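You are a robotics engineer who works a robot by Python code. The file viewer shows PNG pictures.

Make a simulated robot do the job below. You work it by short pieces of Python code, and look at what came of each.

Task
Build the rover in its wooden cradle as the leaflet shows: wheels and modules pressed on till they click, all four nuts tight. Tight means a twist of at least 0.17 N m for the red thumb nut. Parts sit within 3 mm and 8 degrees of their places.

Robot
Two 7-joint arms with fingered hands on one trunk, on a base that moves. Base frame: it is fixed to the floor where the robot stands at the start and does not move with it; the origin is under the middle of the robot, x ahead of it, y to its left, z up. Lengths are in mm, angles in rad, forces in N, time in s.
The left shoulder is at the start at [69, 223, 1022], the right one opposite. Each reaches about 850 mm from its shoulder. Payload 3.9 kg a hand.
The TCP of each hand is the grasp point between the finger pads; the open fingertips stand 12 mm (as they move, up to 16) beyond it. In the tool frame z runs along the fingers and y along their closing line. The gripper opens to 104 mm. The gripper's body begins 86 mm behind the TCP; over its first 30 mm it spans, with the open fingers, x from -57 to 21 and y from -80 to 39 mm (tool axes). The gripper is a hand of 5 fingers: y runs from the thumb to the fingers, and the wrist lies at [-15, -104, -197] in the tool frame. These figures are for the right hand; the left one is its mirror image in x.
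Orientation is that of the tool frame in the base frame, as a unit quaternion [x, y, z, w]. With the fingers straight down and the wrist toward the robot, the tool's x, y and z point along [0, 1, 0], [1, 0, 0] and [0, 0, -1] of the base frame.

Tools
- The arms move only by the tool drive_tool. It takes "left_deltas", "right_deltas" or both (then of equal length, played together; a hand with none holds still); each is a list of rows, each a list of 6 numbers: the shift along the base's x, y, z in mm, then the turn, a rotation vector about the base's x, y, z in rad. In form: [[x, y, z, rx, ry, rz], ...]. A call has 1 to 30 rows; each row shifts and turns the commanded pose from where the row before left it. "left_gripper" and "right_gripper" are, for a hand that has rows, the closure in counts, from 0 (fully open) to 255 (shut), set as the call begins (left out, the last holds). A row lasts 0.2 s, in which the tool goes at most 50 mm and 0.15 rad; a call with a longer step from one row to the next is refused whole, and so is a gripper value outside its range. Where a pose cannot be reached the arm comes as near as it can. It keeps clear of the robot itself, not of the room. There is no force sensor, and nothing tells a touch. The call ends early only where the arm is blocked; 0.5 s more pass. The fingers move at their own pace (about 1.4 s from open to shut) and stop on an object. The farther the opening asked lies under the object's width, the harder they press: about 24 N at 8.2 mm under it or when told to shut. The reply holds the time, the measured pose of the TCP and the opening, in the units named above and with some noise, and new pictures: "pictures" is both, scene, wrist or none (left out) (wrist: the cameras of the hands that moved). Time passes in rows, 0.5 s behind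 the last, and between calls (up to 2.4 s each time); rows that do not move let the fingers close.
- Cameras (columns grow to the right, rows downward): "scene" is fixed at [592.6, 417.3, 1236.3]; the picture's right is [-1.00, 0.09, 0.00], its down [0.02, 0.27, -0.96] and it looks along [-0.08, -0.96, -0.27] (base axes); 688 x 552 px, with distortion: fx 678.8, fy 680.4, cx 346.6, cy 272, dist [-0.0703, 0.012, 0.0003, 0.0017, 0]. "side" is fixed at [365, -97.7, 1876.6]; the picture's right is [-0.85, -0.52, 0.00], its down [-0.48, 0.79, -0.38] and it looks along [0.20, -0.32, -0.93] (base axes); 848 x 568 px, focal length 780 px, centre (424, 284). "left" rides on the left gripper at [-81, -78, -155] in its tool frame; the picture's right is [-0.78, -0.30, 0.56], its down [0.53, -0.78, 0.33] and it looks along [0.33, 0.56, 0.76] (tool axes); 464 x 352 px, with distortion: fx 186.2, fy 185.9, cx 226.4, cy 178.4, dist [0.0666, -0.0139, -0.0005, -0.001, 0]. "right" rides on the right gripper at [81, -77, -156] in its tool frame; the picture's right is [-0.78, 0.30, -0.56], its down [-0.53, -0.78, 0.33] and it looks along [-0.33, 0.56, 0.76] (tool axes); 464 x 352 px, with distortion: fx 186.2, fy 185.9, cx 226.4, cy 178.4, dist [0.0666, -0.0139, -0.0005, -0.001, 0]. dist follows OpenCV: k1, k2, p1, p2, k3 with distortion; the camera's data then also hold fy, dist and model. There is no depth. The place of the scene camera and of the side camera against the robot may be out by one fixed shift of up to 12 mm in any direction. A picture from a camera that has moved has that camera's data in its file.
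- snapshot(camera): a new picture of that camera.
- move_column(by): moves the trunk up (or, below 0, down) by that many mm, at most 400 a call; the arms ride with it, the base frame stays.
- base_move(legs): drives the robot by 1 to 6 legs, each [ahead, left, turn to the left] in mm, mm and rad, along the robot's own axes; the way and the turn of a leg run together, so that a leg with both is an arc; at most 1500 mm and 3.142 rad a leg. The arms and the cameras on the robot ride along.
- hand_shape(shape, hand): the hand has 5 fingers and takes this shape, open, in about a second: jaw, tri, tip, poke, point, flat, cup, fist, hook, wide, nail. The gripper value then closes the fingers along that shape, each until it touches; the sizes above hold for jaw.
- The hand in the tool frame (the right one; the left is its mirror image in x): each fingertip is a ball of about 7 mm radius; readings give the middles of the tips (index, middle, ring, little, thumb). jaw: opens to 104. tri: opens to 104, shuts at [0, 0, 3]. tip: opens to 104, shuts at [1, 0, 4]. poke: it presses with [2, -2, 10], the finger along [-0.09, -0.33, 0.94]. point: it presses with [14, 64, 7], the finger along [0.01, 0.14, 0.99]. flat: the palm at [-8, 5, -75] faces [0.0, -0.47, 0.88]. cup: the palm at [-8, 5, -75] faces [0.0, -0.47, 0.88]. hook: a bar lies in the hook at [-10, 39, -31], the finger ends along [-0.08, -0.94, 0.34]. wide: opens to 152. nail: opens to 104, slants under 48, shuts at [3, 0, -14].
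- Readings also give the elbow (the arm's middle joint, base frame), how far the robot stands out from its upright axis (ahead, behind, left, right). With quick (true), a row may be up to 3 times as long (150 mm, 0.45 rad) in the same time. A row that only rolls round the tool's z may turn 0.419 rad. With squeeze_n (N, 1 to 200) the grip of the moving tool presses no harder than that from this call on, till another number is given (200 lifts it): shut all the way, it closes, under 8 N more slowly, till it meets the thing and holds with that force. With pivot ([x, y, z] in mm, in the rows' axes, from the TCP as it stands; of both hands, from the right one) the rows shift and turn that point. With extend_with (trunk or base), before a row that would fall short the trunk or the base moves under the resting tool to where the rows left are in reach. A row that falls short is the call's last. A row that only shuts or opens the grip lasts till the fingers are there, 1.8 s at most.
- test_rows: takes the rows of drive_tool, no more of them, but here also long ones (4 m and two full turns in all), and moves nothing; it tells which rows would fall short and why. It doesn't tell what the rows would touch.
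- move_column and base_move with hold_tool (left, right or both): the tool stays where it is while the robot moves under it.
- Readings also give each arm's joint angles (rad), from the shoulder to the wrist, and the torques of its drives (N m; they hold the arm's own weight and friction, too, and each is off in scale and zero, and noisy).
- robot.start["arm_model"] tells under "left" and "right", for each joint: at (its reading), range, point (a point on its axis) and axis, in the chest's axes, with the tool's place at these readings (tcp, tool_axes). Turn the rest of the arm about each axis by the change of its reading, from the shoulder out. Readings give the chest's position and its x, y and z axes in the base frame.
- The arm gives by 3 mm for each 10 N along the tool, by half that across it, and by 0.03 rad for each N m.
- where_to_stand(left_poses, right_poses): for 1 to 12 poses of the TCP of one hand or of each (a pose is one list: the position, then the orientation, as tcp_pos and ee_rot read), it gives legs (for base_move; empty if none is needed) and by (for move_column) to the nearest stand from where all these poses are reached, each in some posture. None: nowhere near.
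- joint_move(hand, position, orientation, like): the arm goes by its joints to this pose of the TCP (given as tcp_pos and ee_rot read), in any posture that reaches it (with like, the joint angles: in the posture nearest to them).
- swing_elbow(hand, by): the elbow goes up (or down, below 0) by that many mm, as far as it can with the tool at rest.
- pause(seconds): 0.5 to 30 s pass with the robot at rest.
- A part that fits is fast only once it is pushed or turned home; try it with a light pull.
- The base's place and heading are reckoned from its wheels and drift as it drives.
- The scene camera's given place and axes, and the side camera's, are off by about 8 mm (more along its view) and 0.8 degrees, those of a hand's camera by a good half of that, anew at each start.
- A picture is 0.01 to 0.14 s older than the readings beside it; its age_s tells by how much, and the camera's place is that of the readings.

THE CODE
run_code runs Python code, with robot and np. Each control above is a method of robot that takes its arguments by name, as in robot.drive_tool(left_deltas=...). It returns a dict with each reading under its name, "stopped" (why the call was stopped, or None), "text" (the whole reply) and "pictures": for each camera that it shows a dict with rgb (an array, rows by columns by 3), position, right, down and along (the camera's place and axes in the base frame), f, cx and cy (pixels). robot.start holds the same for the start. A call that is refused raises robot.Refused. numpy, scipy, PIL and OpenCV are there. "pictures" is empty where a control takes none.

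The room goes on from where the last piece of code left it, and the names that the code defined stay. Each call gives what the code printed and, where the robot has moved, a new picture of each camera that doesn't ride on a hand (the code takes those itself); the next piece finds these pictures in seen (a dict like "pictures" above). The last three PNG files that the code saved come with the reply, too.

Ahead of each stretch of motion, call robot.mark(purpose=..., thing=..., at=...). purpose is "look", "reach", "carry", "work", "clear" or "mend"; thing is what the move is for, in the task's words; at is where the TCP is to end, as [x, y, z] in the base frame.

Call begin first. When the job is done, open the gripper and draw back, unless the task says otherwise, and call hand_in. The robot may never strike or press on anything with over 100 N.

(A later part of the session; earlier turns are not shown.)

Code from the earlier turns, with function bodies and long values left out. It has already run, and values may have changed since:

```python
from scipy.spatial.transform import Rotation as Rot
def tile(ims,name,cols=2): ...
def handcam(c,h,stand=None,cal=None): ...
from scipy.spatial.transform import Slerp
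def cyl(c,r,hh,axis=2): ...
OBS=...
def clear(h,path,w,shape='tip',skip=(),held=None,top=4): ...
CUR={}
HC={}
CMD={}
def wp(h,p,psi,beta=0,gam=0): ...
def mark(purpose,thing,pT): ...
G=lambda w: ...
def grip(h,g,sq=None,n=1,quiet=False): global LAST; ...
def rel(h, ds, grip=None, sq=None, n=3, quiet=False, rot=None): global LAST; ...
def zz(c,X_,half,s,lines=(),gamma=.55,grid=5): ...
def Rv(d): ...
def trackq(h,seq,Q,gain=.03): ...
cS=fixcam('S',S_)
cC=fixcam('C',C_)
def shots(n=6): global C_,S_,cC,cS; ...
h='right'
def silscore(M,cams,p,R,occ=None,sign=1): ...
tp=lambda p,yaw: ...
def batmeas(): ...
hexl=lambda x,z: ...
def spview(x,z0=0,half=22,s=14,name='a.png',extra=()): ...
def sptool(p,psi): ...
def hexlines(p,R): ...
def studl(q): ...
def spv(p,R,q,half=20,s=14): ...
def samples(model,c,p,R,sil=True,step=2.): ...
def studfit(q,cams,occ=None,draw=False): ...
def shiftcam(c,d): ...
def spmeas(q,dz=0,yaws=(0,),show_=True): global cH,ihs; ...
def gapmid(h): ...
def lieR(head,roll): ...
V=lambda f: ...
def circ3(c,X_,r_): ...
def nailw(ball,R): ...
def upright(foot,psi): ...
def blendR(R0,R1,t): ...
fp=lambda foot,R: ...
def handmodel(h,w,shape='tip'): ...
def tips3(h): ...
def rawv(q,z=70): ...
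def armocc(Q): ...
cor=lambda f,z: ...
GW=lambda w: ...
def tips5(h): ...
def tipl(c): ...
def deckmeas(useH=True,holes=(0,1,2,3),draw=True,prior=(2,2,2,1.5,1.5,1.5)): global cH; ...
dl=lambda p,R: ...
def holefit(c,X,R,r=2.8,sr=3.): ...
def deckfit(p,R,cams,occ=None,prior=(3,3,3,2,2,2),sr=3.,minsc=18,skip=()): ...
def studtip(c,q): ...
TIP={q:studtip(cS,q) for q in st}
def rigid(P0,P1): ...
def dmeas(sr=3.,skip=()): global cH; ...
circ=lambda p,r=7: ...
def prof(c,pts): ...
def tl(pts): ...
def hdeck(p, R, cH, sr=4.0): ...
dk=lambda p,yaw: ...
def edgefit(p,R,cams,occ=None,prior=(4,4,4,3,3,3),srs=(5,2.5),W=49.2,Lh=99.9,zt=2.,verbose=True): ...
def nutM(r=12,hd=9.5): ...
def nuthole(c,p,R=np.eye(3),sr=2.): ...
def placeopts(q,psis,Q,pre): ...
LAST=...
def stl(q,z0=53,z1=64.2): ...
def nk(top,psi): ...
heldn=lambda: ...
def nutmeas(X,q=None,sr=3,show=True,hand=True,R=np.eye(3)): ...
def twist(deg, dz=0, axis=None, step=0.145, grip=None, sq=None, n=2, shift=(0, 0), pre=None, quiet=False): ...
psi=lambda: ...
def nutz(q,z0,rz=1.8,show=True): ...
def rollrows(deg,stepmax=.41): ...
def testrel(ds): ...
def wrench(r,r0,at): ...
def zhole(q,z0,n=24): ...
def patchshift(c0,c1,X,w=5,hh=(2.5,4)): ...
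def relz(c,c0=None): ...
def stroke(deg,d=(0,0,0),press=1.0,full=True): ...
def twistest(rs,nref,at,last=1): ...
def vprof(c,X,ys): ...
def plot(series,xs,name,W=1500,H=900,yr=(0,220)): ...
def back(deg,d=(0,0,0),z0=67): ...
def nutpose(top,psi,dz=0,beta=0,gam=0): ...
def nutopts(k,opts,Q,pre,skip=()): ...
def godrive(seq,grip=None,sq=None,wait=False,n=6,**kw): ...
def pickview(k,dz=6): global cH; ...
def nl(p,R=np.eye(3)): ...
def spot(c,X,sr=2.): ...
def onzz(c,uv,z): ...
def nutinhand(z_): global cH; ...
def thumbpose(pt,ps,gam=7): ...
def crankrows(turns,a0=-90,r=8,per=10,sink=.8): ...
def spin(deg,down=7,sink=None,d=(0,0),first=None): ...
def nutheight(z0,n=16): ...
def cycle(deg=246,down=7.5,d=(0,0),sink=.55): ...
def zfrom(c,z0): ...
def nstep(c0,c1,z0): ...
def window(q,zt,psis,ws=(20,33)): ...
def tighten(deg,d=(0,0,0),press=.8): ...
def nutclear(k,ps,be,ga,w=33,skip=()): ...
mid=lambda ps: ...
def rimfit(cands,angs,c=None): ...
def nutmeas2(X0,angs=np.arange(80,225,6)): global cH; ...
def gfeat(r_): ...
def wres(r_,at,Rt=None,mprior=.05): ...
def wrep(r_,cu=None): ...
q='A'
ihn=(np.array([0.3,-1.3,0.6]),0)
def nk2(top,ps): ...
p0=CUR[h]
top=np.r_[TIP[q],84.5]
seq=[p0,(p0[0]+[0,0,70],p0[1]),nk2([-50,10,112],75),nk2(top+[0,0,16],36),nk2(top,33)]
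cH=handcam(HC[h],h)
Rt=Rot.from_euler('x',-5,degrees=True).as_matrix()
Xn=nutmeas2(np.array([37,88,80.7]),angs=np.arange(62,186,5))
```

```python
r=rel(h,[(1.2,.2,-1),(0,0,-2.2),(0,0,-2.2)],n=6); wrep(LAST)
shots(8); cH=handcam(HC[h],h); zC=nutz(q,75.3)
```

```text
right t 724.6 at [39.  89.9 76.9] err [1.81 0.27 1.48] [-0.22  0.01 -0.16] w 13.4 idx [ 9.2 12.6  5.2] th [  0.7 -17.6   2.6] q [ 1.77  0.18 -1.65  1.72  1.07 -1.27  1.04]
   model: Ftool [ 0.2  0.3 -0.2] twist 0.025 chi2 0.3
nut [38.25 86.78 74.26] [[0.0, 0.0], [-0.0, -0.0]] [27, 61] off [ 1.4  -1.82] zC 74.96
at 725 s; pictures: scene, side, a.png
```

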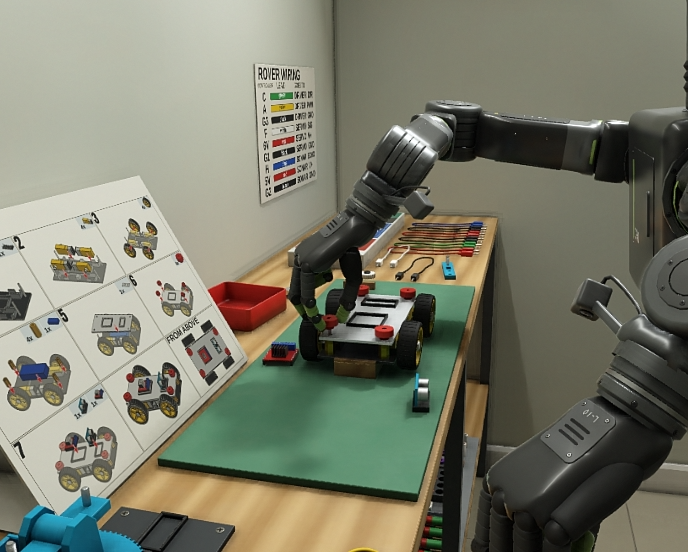

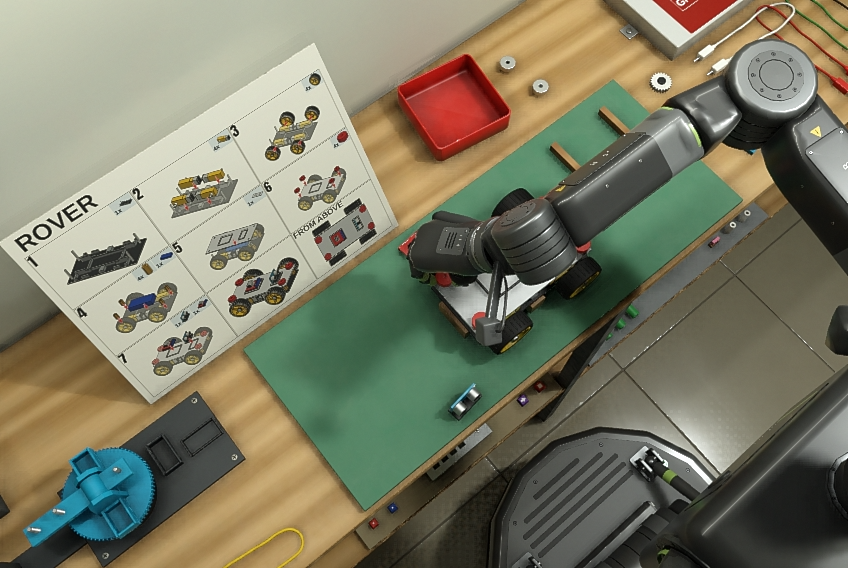

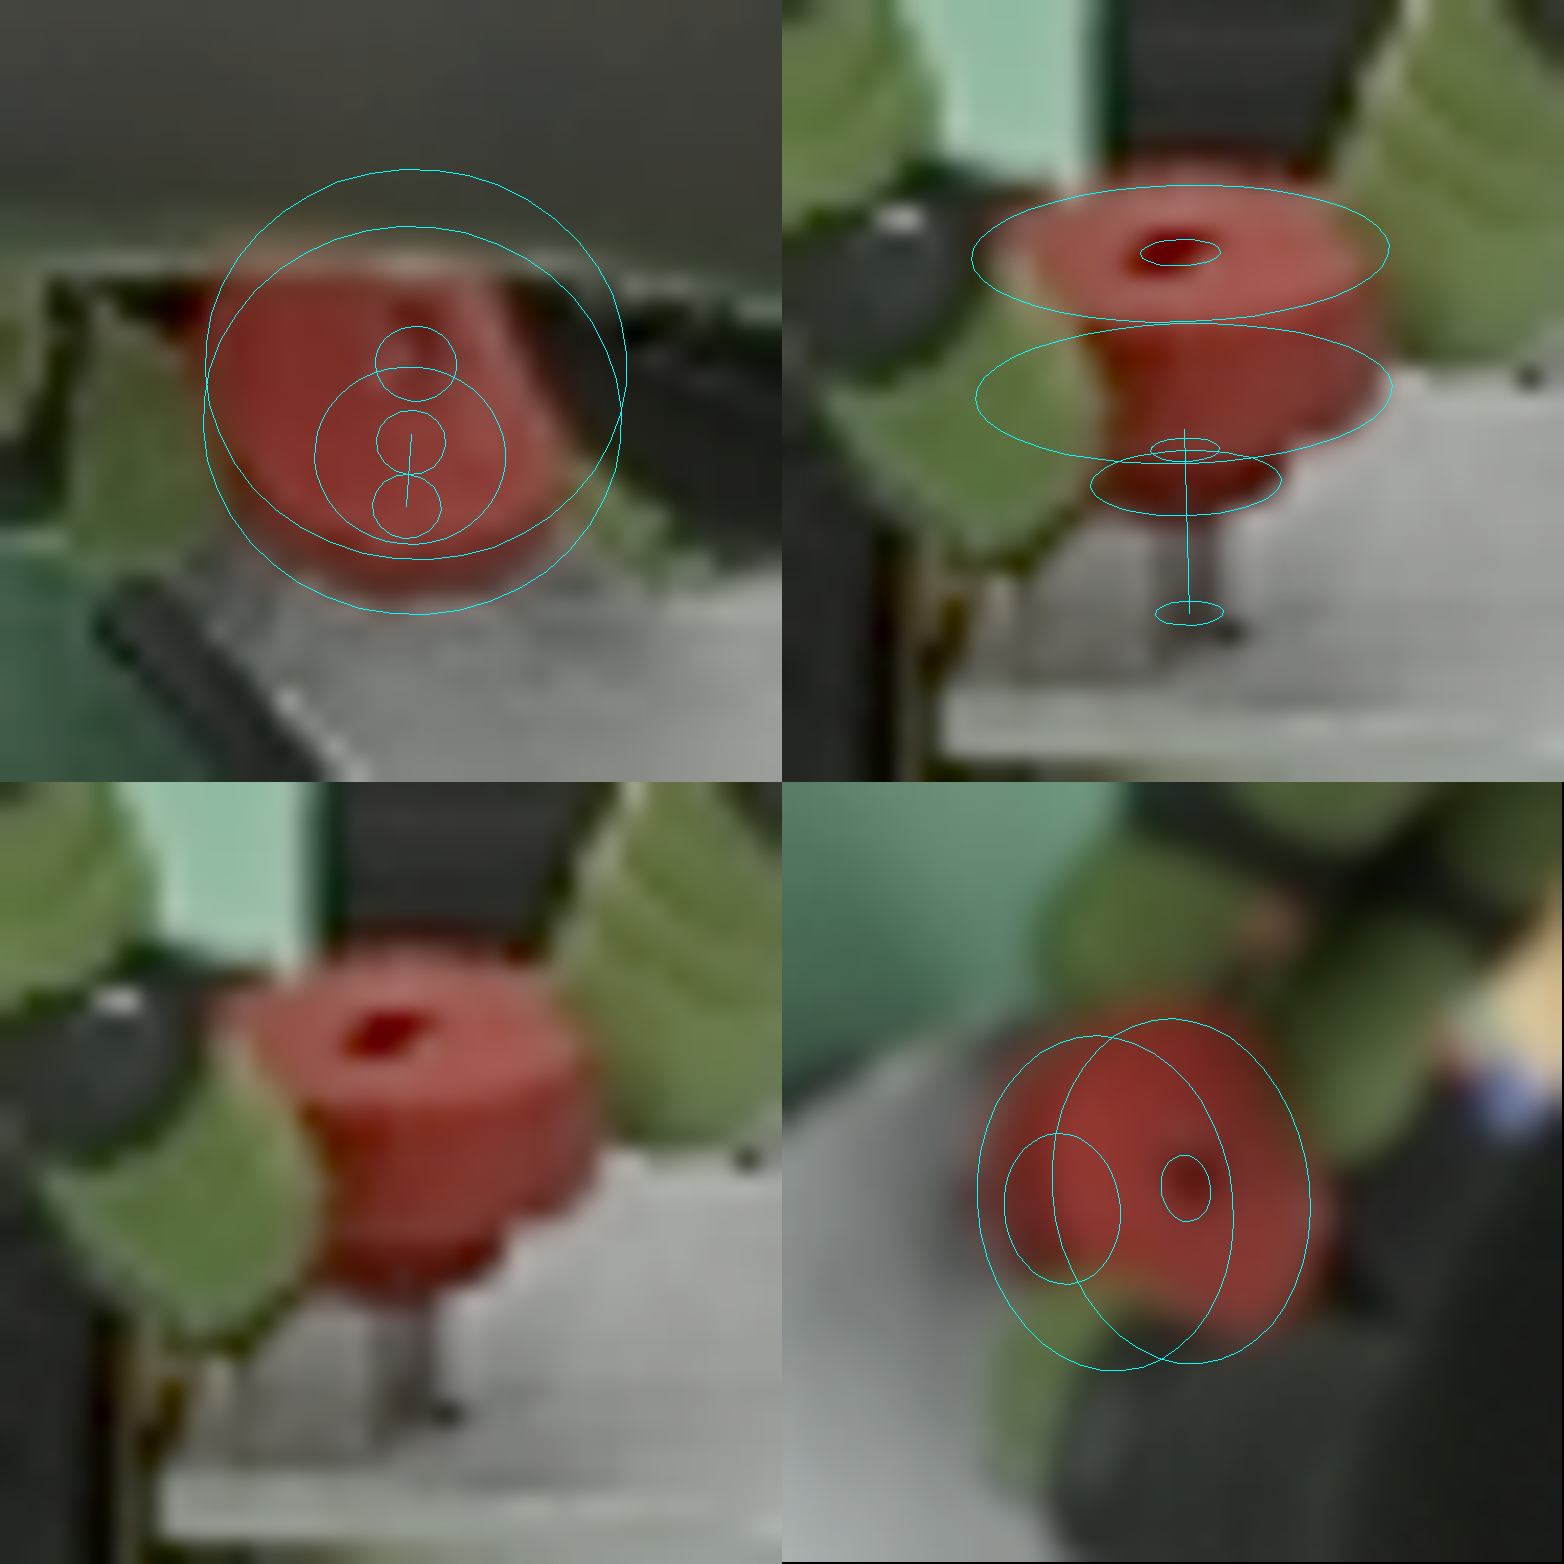

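```python
r=rel(h,[(-.3,.3,-1),(0,0,-2)],n=2,quiet=True); wrep(LAST)
r=grip(h,G(28),200,n=4); shots(8); cH=handcam(HC[h],h); zC=nutz(q,69.6)
```

```text
model: Ftool [ 0.2  0.2 -0.1] twist 0.031 chi2 0.5
right t 727.0 at [36.2 90.6 74.2] err [-0.69  0.69  1.83] [-0.21  0.14 -0.11] w 27.3 idx [ 8.7 21.4  4.2] th [  1.  -22.9   2.7] q [ 1.77  0.18 -1.65  1.72  1.07 -1.27  1.05]
nut [36.45 88.42 69.4 ] [[-0.1, -0.1], [0.1, 0.0]] [43, 49] off [-0.4  -0.18] zC 69.48
at 727 s; pictures: scene, side, a.png
```

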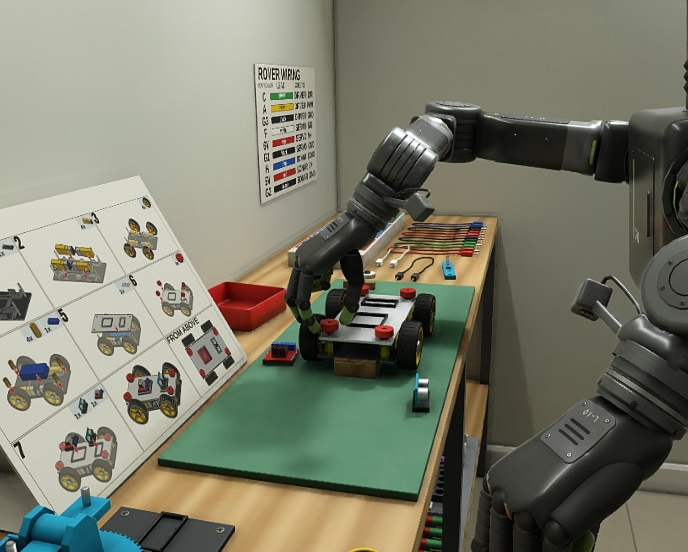

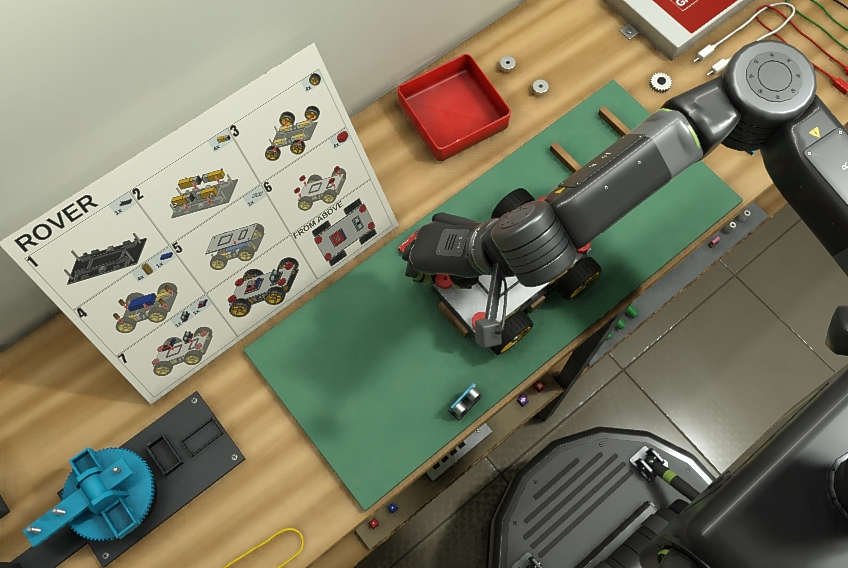

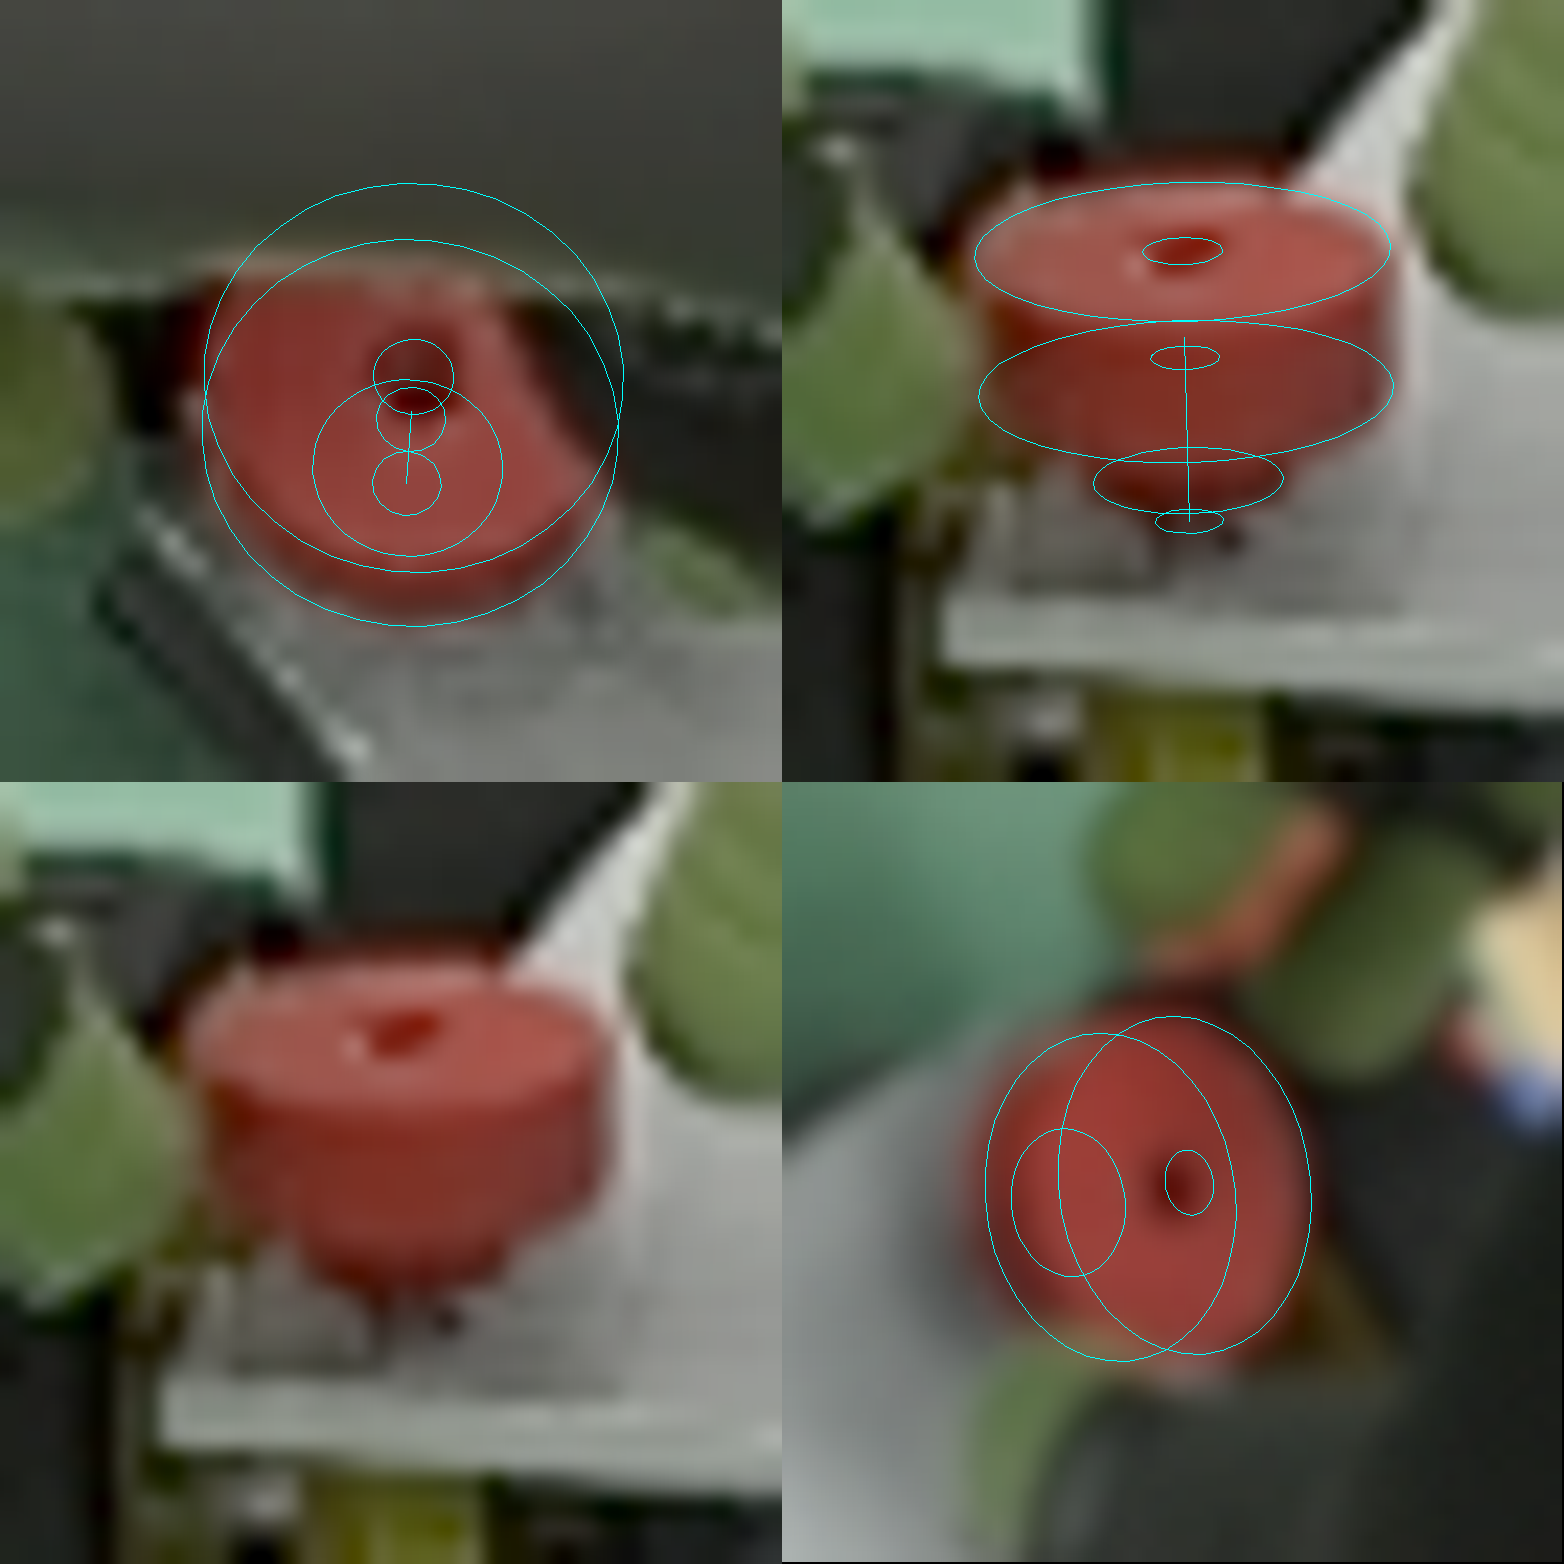

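```python
TIP['A']=np.array([36.7,88.55]); OBS['nA']=cyl((*TIP['A'],62.5),12.2,7)
tgt=wp(h,(*TIP['A'],69.48+14.2),45)
pl=[(CMD[h][0]+[0,0,6],CMD[h][1])]+[(CMD[h][0]*(1-s)+tgt[0]*s+[0,0,6*(1-s)],Slerp([0,1],Rot.from_matrix([CMD[h][1],tgt[1]]))(s).as_matrix()) for s in (.5,1)]
def todeltas(path,start):
    out=[]; p,R=start
    for p1,R1 in path: out.append((*(p1-p),*np.degrees(Rot.from_matrix(R1@R.T).as_rotvec()))); p,R=p1,R1
    return out
ds0=todeltas(pl,CMD[h]); print(np.round(ds0,1))
zr=lambda deg,m:[(0,0,0,0,0,deg/m)]*m
for a0,deg in ((172,238),(168,232),(165,225),(160,220)):
    print(a0,deg,testrel(ds0+zr(a0-45,6)+[(0,0,-8)]+zr(-deg,11)))
Q=np.array(LAST['right_joint angles'])
an=list(range(45,181,15))+list(range(165,-76,-15))
seq=[CUR[h]]+[wp(h,(*TIP['A'],80),a) for a in an]
Qs,mg=trackq(h,seq,Q); print(len(Qs),len(an)); print([(a,mg[int((i+1)*(len(Qs)-1)/len(an))].min().round(2),mg[int((i+1)*(len(Qs)-1)/len(an))].argmin()) for i,a in enumerate(an)])
print(clear(h,[wp(h,(*TIP['A'],74),a) for a in range(-60,175,10)],9,'tri',skip=('nA','studA','mat','table'),top=4))
```

```text
[[ 0.   0.   6.   0.   0.   0. ]
 [-0.1 -0.7  2.7  3.4  1.8  6.1]
 [-0.1 -0.7  2.7  3.4  1.8  6.1]]
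172 238 every row is in reach
168 232 every row is in reach
165 225 every row is in reach
160 220 every row is in reach
190 27
[(45, np.float64(0.72), np.int64(1)), (60, np.float64(0.74), np.int64(1)), (75, np.float64(0.72), np.int64(1)), (90, np.float64(0.68), np.int64(1)), (105, np.float64(0.61), np.int64(1)), (120, np.float64(0.53), np.int64(1)), (135, np.float64(0.41), np.int64(5)), (150, np.float64(0.27), np.int64(5)), (165, np.float64(0.12), np.int64(5)), (180, np.float64(0.0), np.int64(1)), (165, np.float64(0.16), np.int64(1)), (150, np.float64(0.32), np.int64(1)), (135, np.float64(0.44), np.int64(1)), (120, np.float64(0.55), np.int64(1)), (105, np.float64(0.63), np.int64(1)), (90, np.float64(0.69), np.int64(1)), (75, np.float64(0.73), np.int64(1)), (60, np.float64(0.73), np.int64(1)), (45, np.float64(0.71), np.int64(1)), (30, np.float64(0.67), np.int64(1)), (15, np.float64(0.56), np.int64(5)), (0, np.float64(0.46), np.int64(5)), (-15, np.float64(0.4), np.int64(5)), (-30, np.float64(0.32), np.int64(1)), (-45, np.float64(0.23), np.int64(1)), (-60, np.float64(0.15), np.int64(1)), (-75, np.float64(0.08), np.int64(1))]
[(1.3, 'Wfl', 'tip', 6), (10.8, 'deck', 'tip', 0), (15.0, 'sp2', 'tip', 6), (15.5, 'Mfl', 'tip', 1)]
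at 727 s; pictures: scene, side
```

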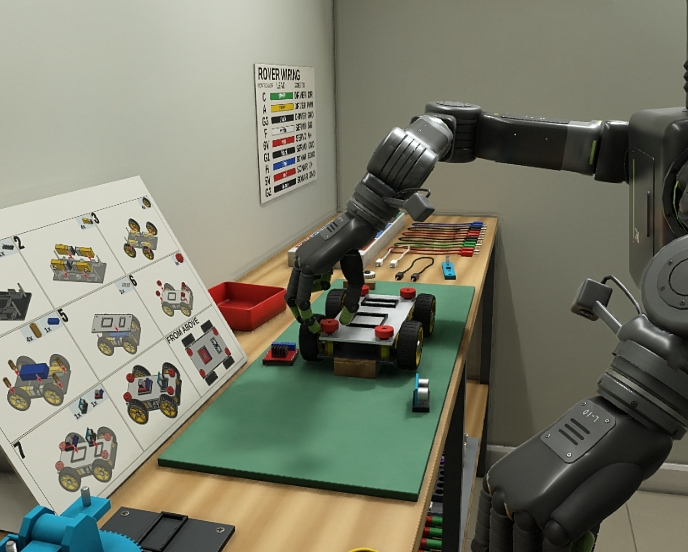

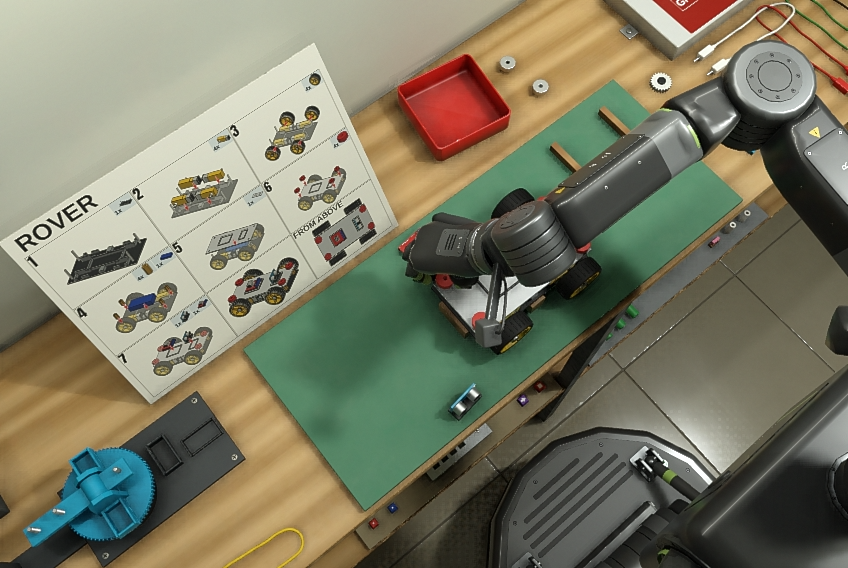

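```python
mark('work','red thumb nut',np.r_[TIP['A'],76.5])
r=rel(h,ds0,n=2,quiet=True)
r=rel(h,rollrows(120),grip=G(9),n=4)
shots(8); cH=handcam(HC[h],h); c0=cC; X=np.r_[TIP[q],69.48]
print(psi(),LAST['right_fingertips'],zfrom(cC,69.5))
tile([zz(cS,X,26,15,lines=tipl(cS)+nl(X),gamma=.7,grid=0),zz(cC,X+[0,0,5],26,15,lines=tipl(cC)+nl(X),gamma=.7,grid=0),zz(cH,X,39,10,lines=tipl(cH)+nl(X),gamma=.7,grid=0)],'a.png')
```

```text
right t 730.2 at [36.8 87.8 85. ] err [ 0.1  -0.71  1.36] [-0.1   0.37 -0.08] w 9.0 idx [ 7.2 11.3  4.2] th [  0.2 -12.5   3.1] q [ 1.67 -0.24 -1.47  0.51  2.08 -1.94 -2.  ]
164.91475145505663 [[7.2, 11.3, 4.2], [-9.1, 12.2, 4.4], [-25.4, -7.3, -54.9], [-36.4, -7.0, -62.0], [0.2, -12.5, 3.1]] (np.float64(69.56), 34)
at 730 s; pictures: scene, side, a.png
```

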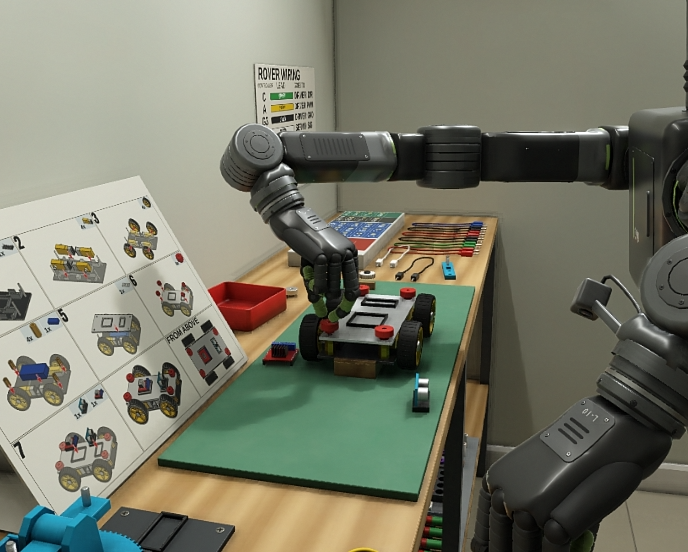

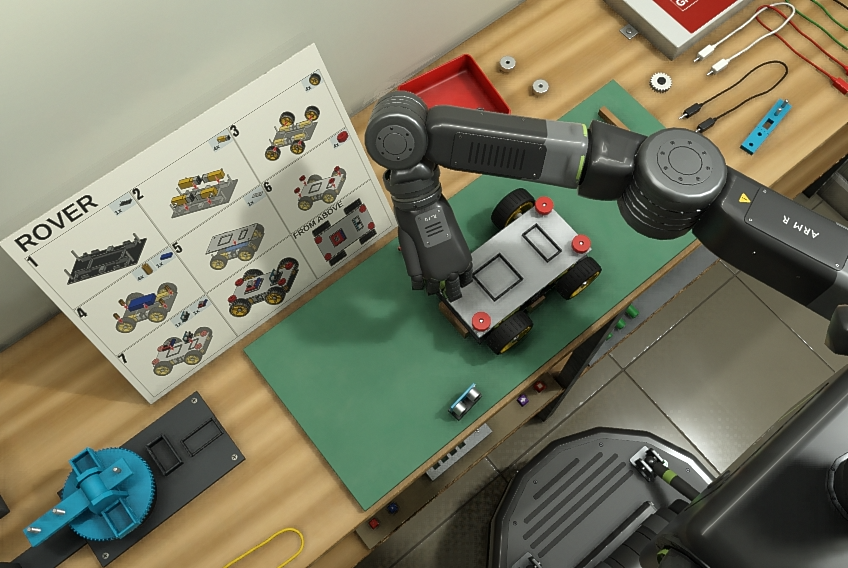

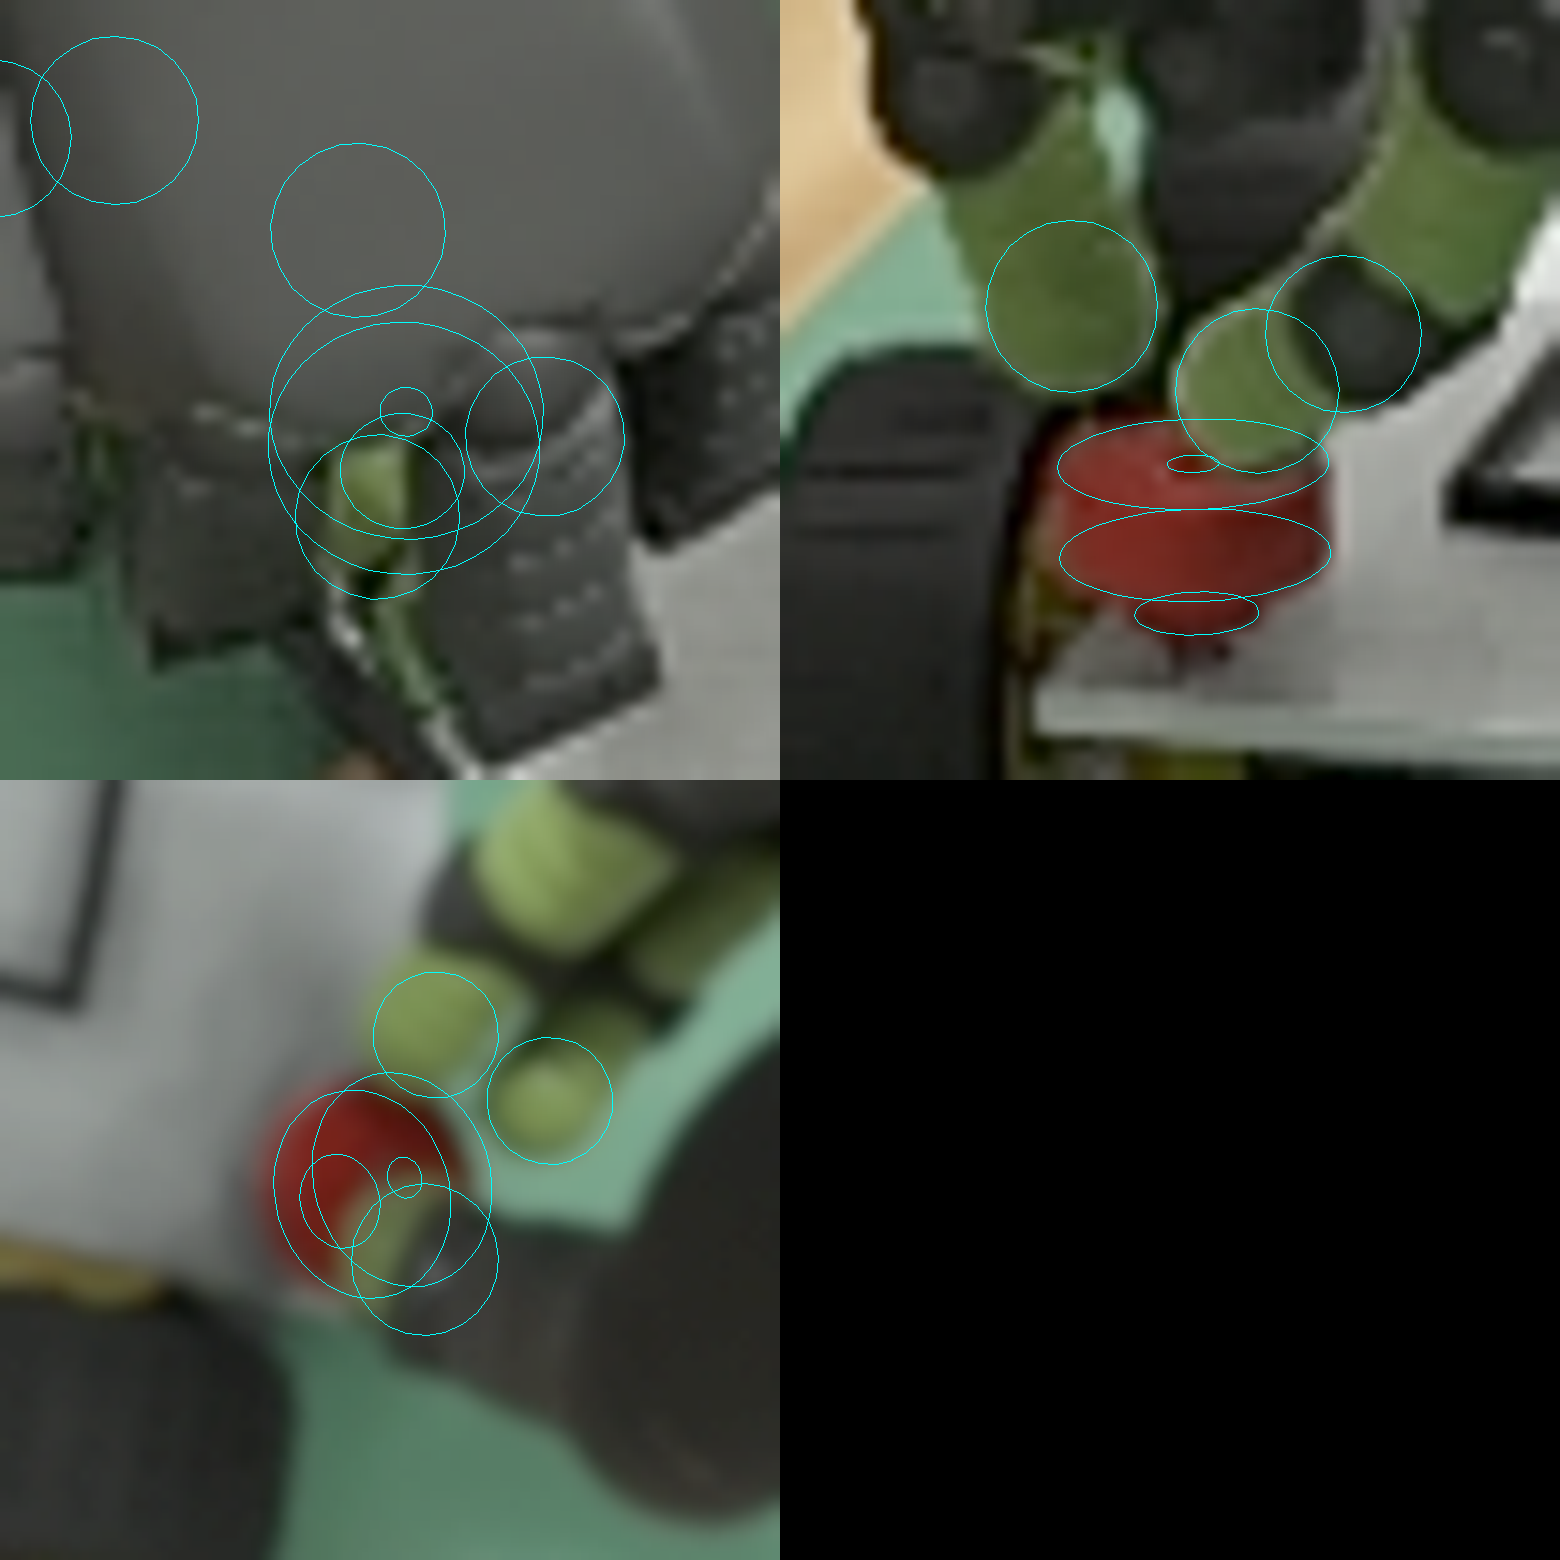

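```python
cs=[c0]; z=69.5
for i,sk in enumerate((.3,.5,.5)):
    cycle(225,sink=sk); shots(8); z-=.47; print('z',zfrom(cC,z),'step',nstep(cs[-1],cC,z+.25)); cs.append(cC)
    if LAST['stopped']: break
X=np.r_[TIP[q],69.48]
tile([zz(c,X-[0,0,6],17,23,lines=nl(X),gamma=.6,grid=0) for c in cs],'a.png')
```

```text
right t 736.0 at [36.5 90.3 85.6] err [-0.23  1.73  2.2 ] [0.19 0.3  0.18] w 10.0 idx [ 7.2 11.3  4.2] th [  0.2 -12.5   3.1] q [ 1.67 -0.24 -1.48  0.51  2.09 -1.93 -2.  ]
z (np.float64(68.95), 48) step -0.247
right t 741.7 at [37.4 90.3 85.5] err [0.69 1.78 2.61] [0.1  0.04 0.19] w 9.4 idx [ 7.2 11.3  4.2] th [ -0.5 -12.8   2.8] q [ 1.67 -0.23 -1.47  0.52  2.08 -1.93 -2.  ]
z (np.float64(68.69), 35) step -0.457
right t 747.4 at [37.3 88.9 84.2] err [0.56 0.32 1.84] [ 0.04  0.2  -0.1 ] w 9.5 idx [ 7.2 11.3  4.2] th [ -0.5 -12.8   2.8] q [ 1.68 -0.23 -1.52  0.52  2.13 -1.92 -2.  ]
z (np.float64(68.36), 40) step -0.397
at 747 s; pictures: scene, side, a.png
```

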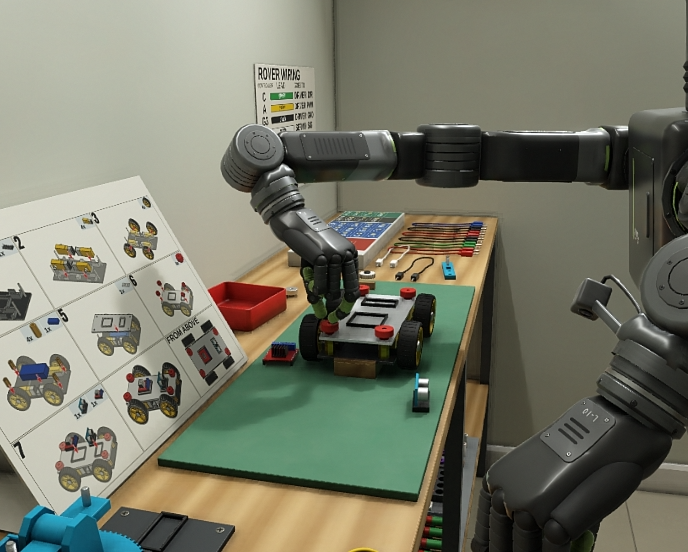

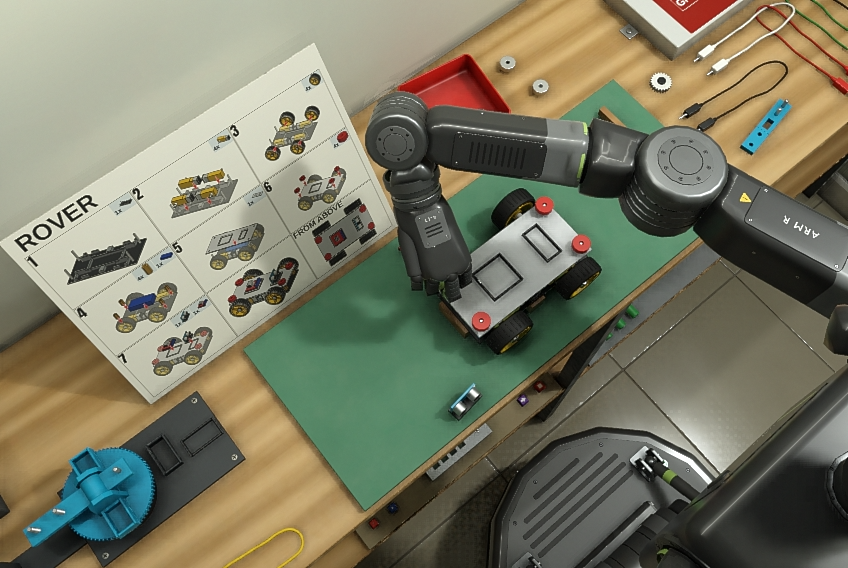

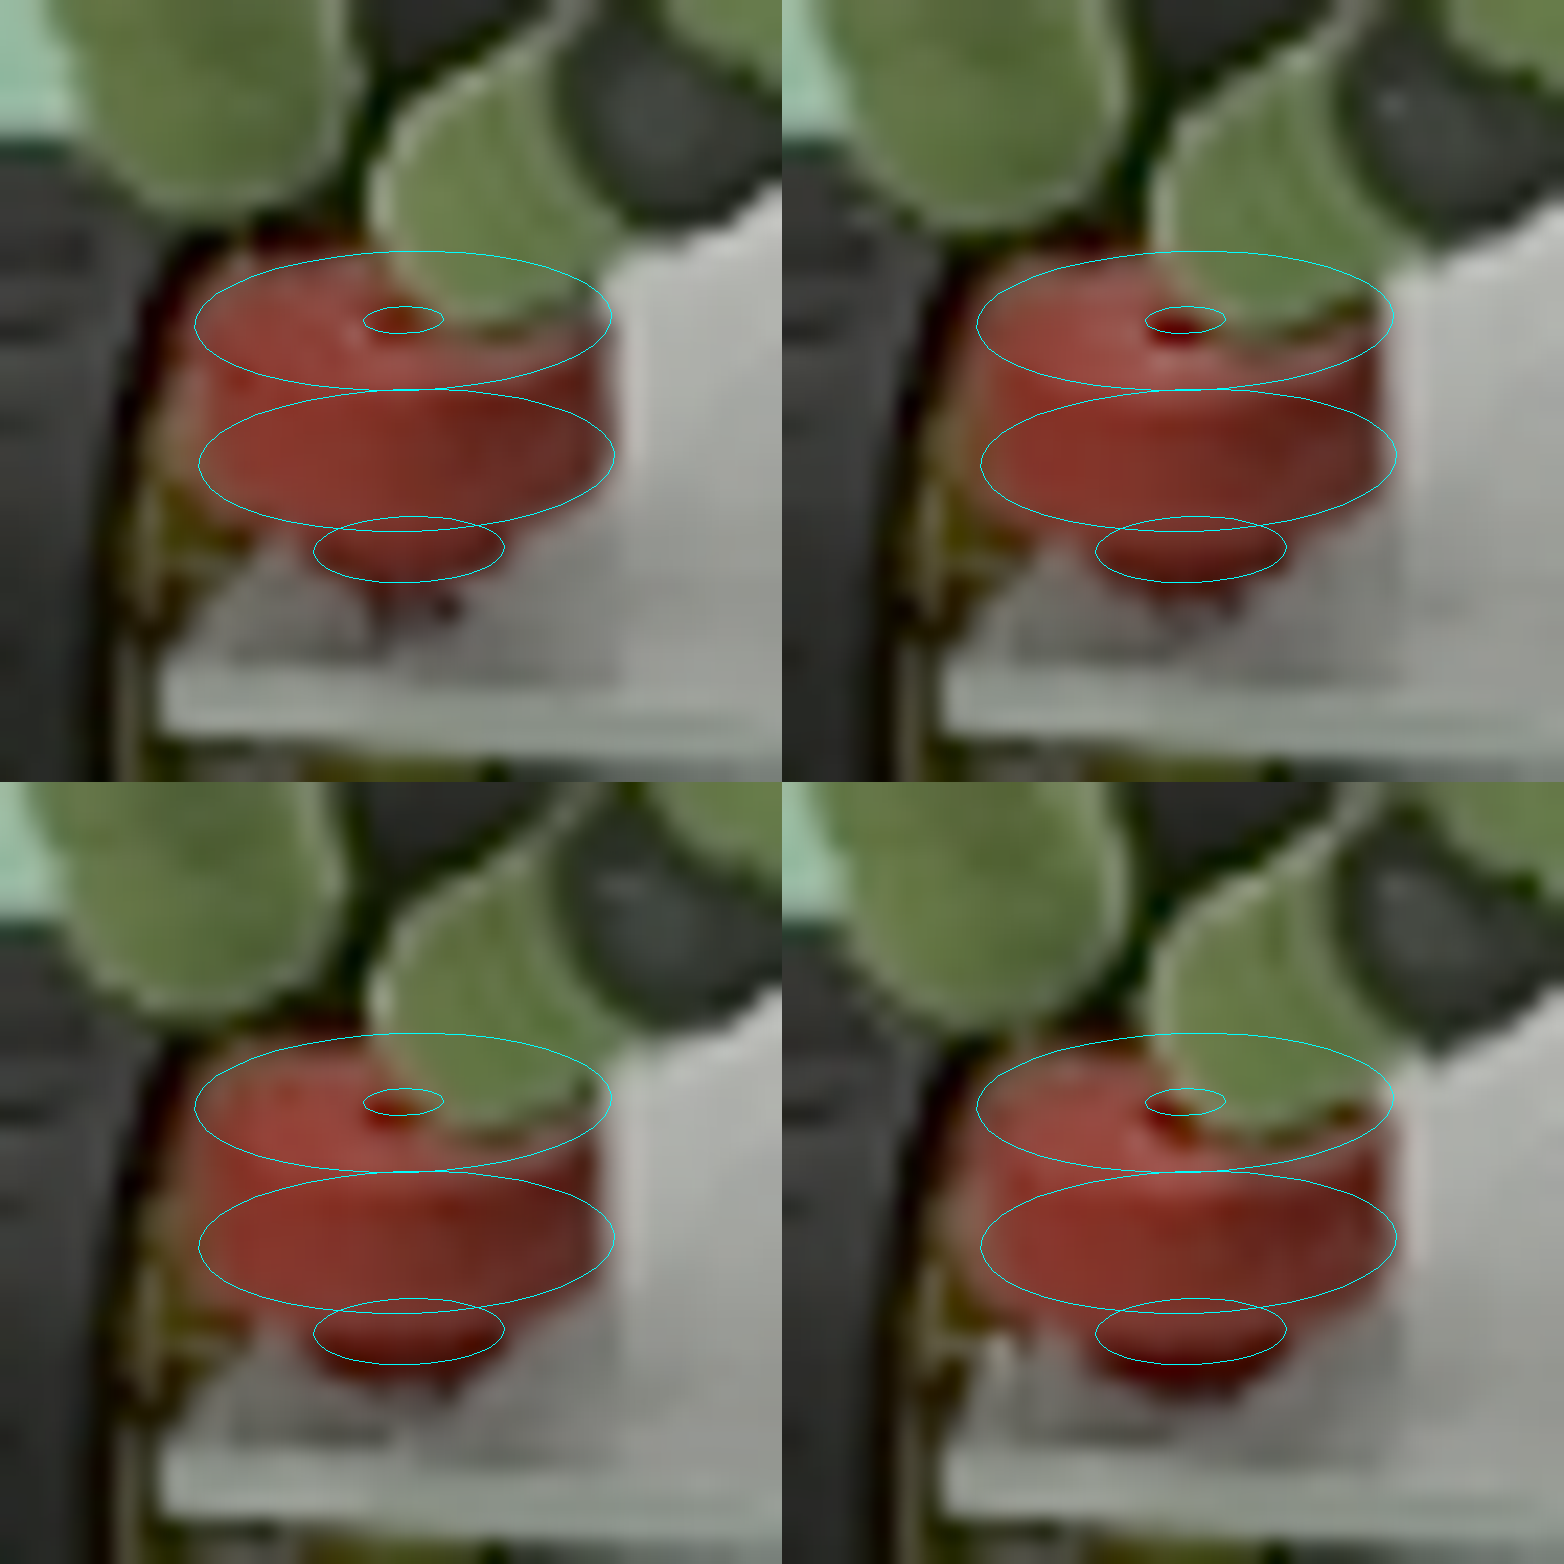

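```python
cs=[cs[-1]]; z=68.2
for i,sk in enumerate((.7,.5,.5)):
    cycle(225,sink=sk); shots(8); z-=.47; print('z',zfrom(cC,z),'step',nstep(cs[-1],cC,z+.25)); cs.append(cC)
    if LAST['stopped']: break
X=np.r_[TIP[q],66.2]
tile([zz(c,X-[0,0,6],17,23,lines=nl(X),gamma=.6,grid=0) for c in cs],'a.png')
```

```text
right t 753.1 at [36.2 89.2 83.9] err [-0.54  0.69  2.25] [-0.03  0.12 -0.01] w 7.2 idx [ 8.2 11.9  4.2] th [  1.1 -13.1   3.1] q [ 1.68 -0.23 -1.52  0.52  2.12 -1.92 -2.  ]
z (np.float64(67.69), 42) step -0.501
right t 758.9 at [37.9 90.8 84.3] err [1.23 2.23 3.08] [ 0.21  0.24 -0.1 ] w 9.6 idx [ 8.2 11.9  4.2] th [  0.3 -12.5   2.9] q [ 1.67 -0.24 -1.51  0.51  2.12 -1.92 -2.  ]
z (np.float64(67.33), 48) step -0.216
right t 764.9 at [38.  89.4 80.9] err [1.32 0.8  0.23] [-0.31 -0.03 -0.11] w 10.3 idx [ 7.4 11.   2.6] th [  1.  -12.1   2.6] q [ 1.66 -0.24 -1.47  0.51  2.07 -1.93 -2.  ]
z (np.float64(66.79), 25) step -0.455
at 765 s; pictures: scene, side, a.png
```

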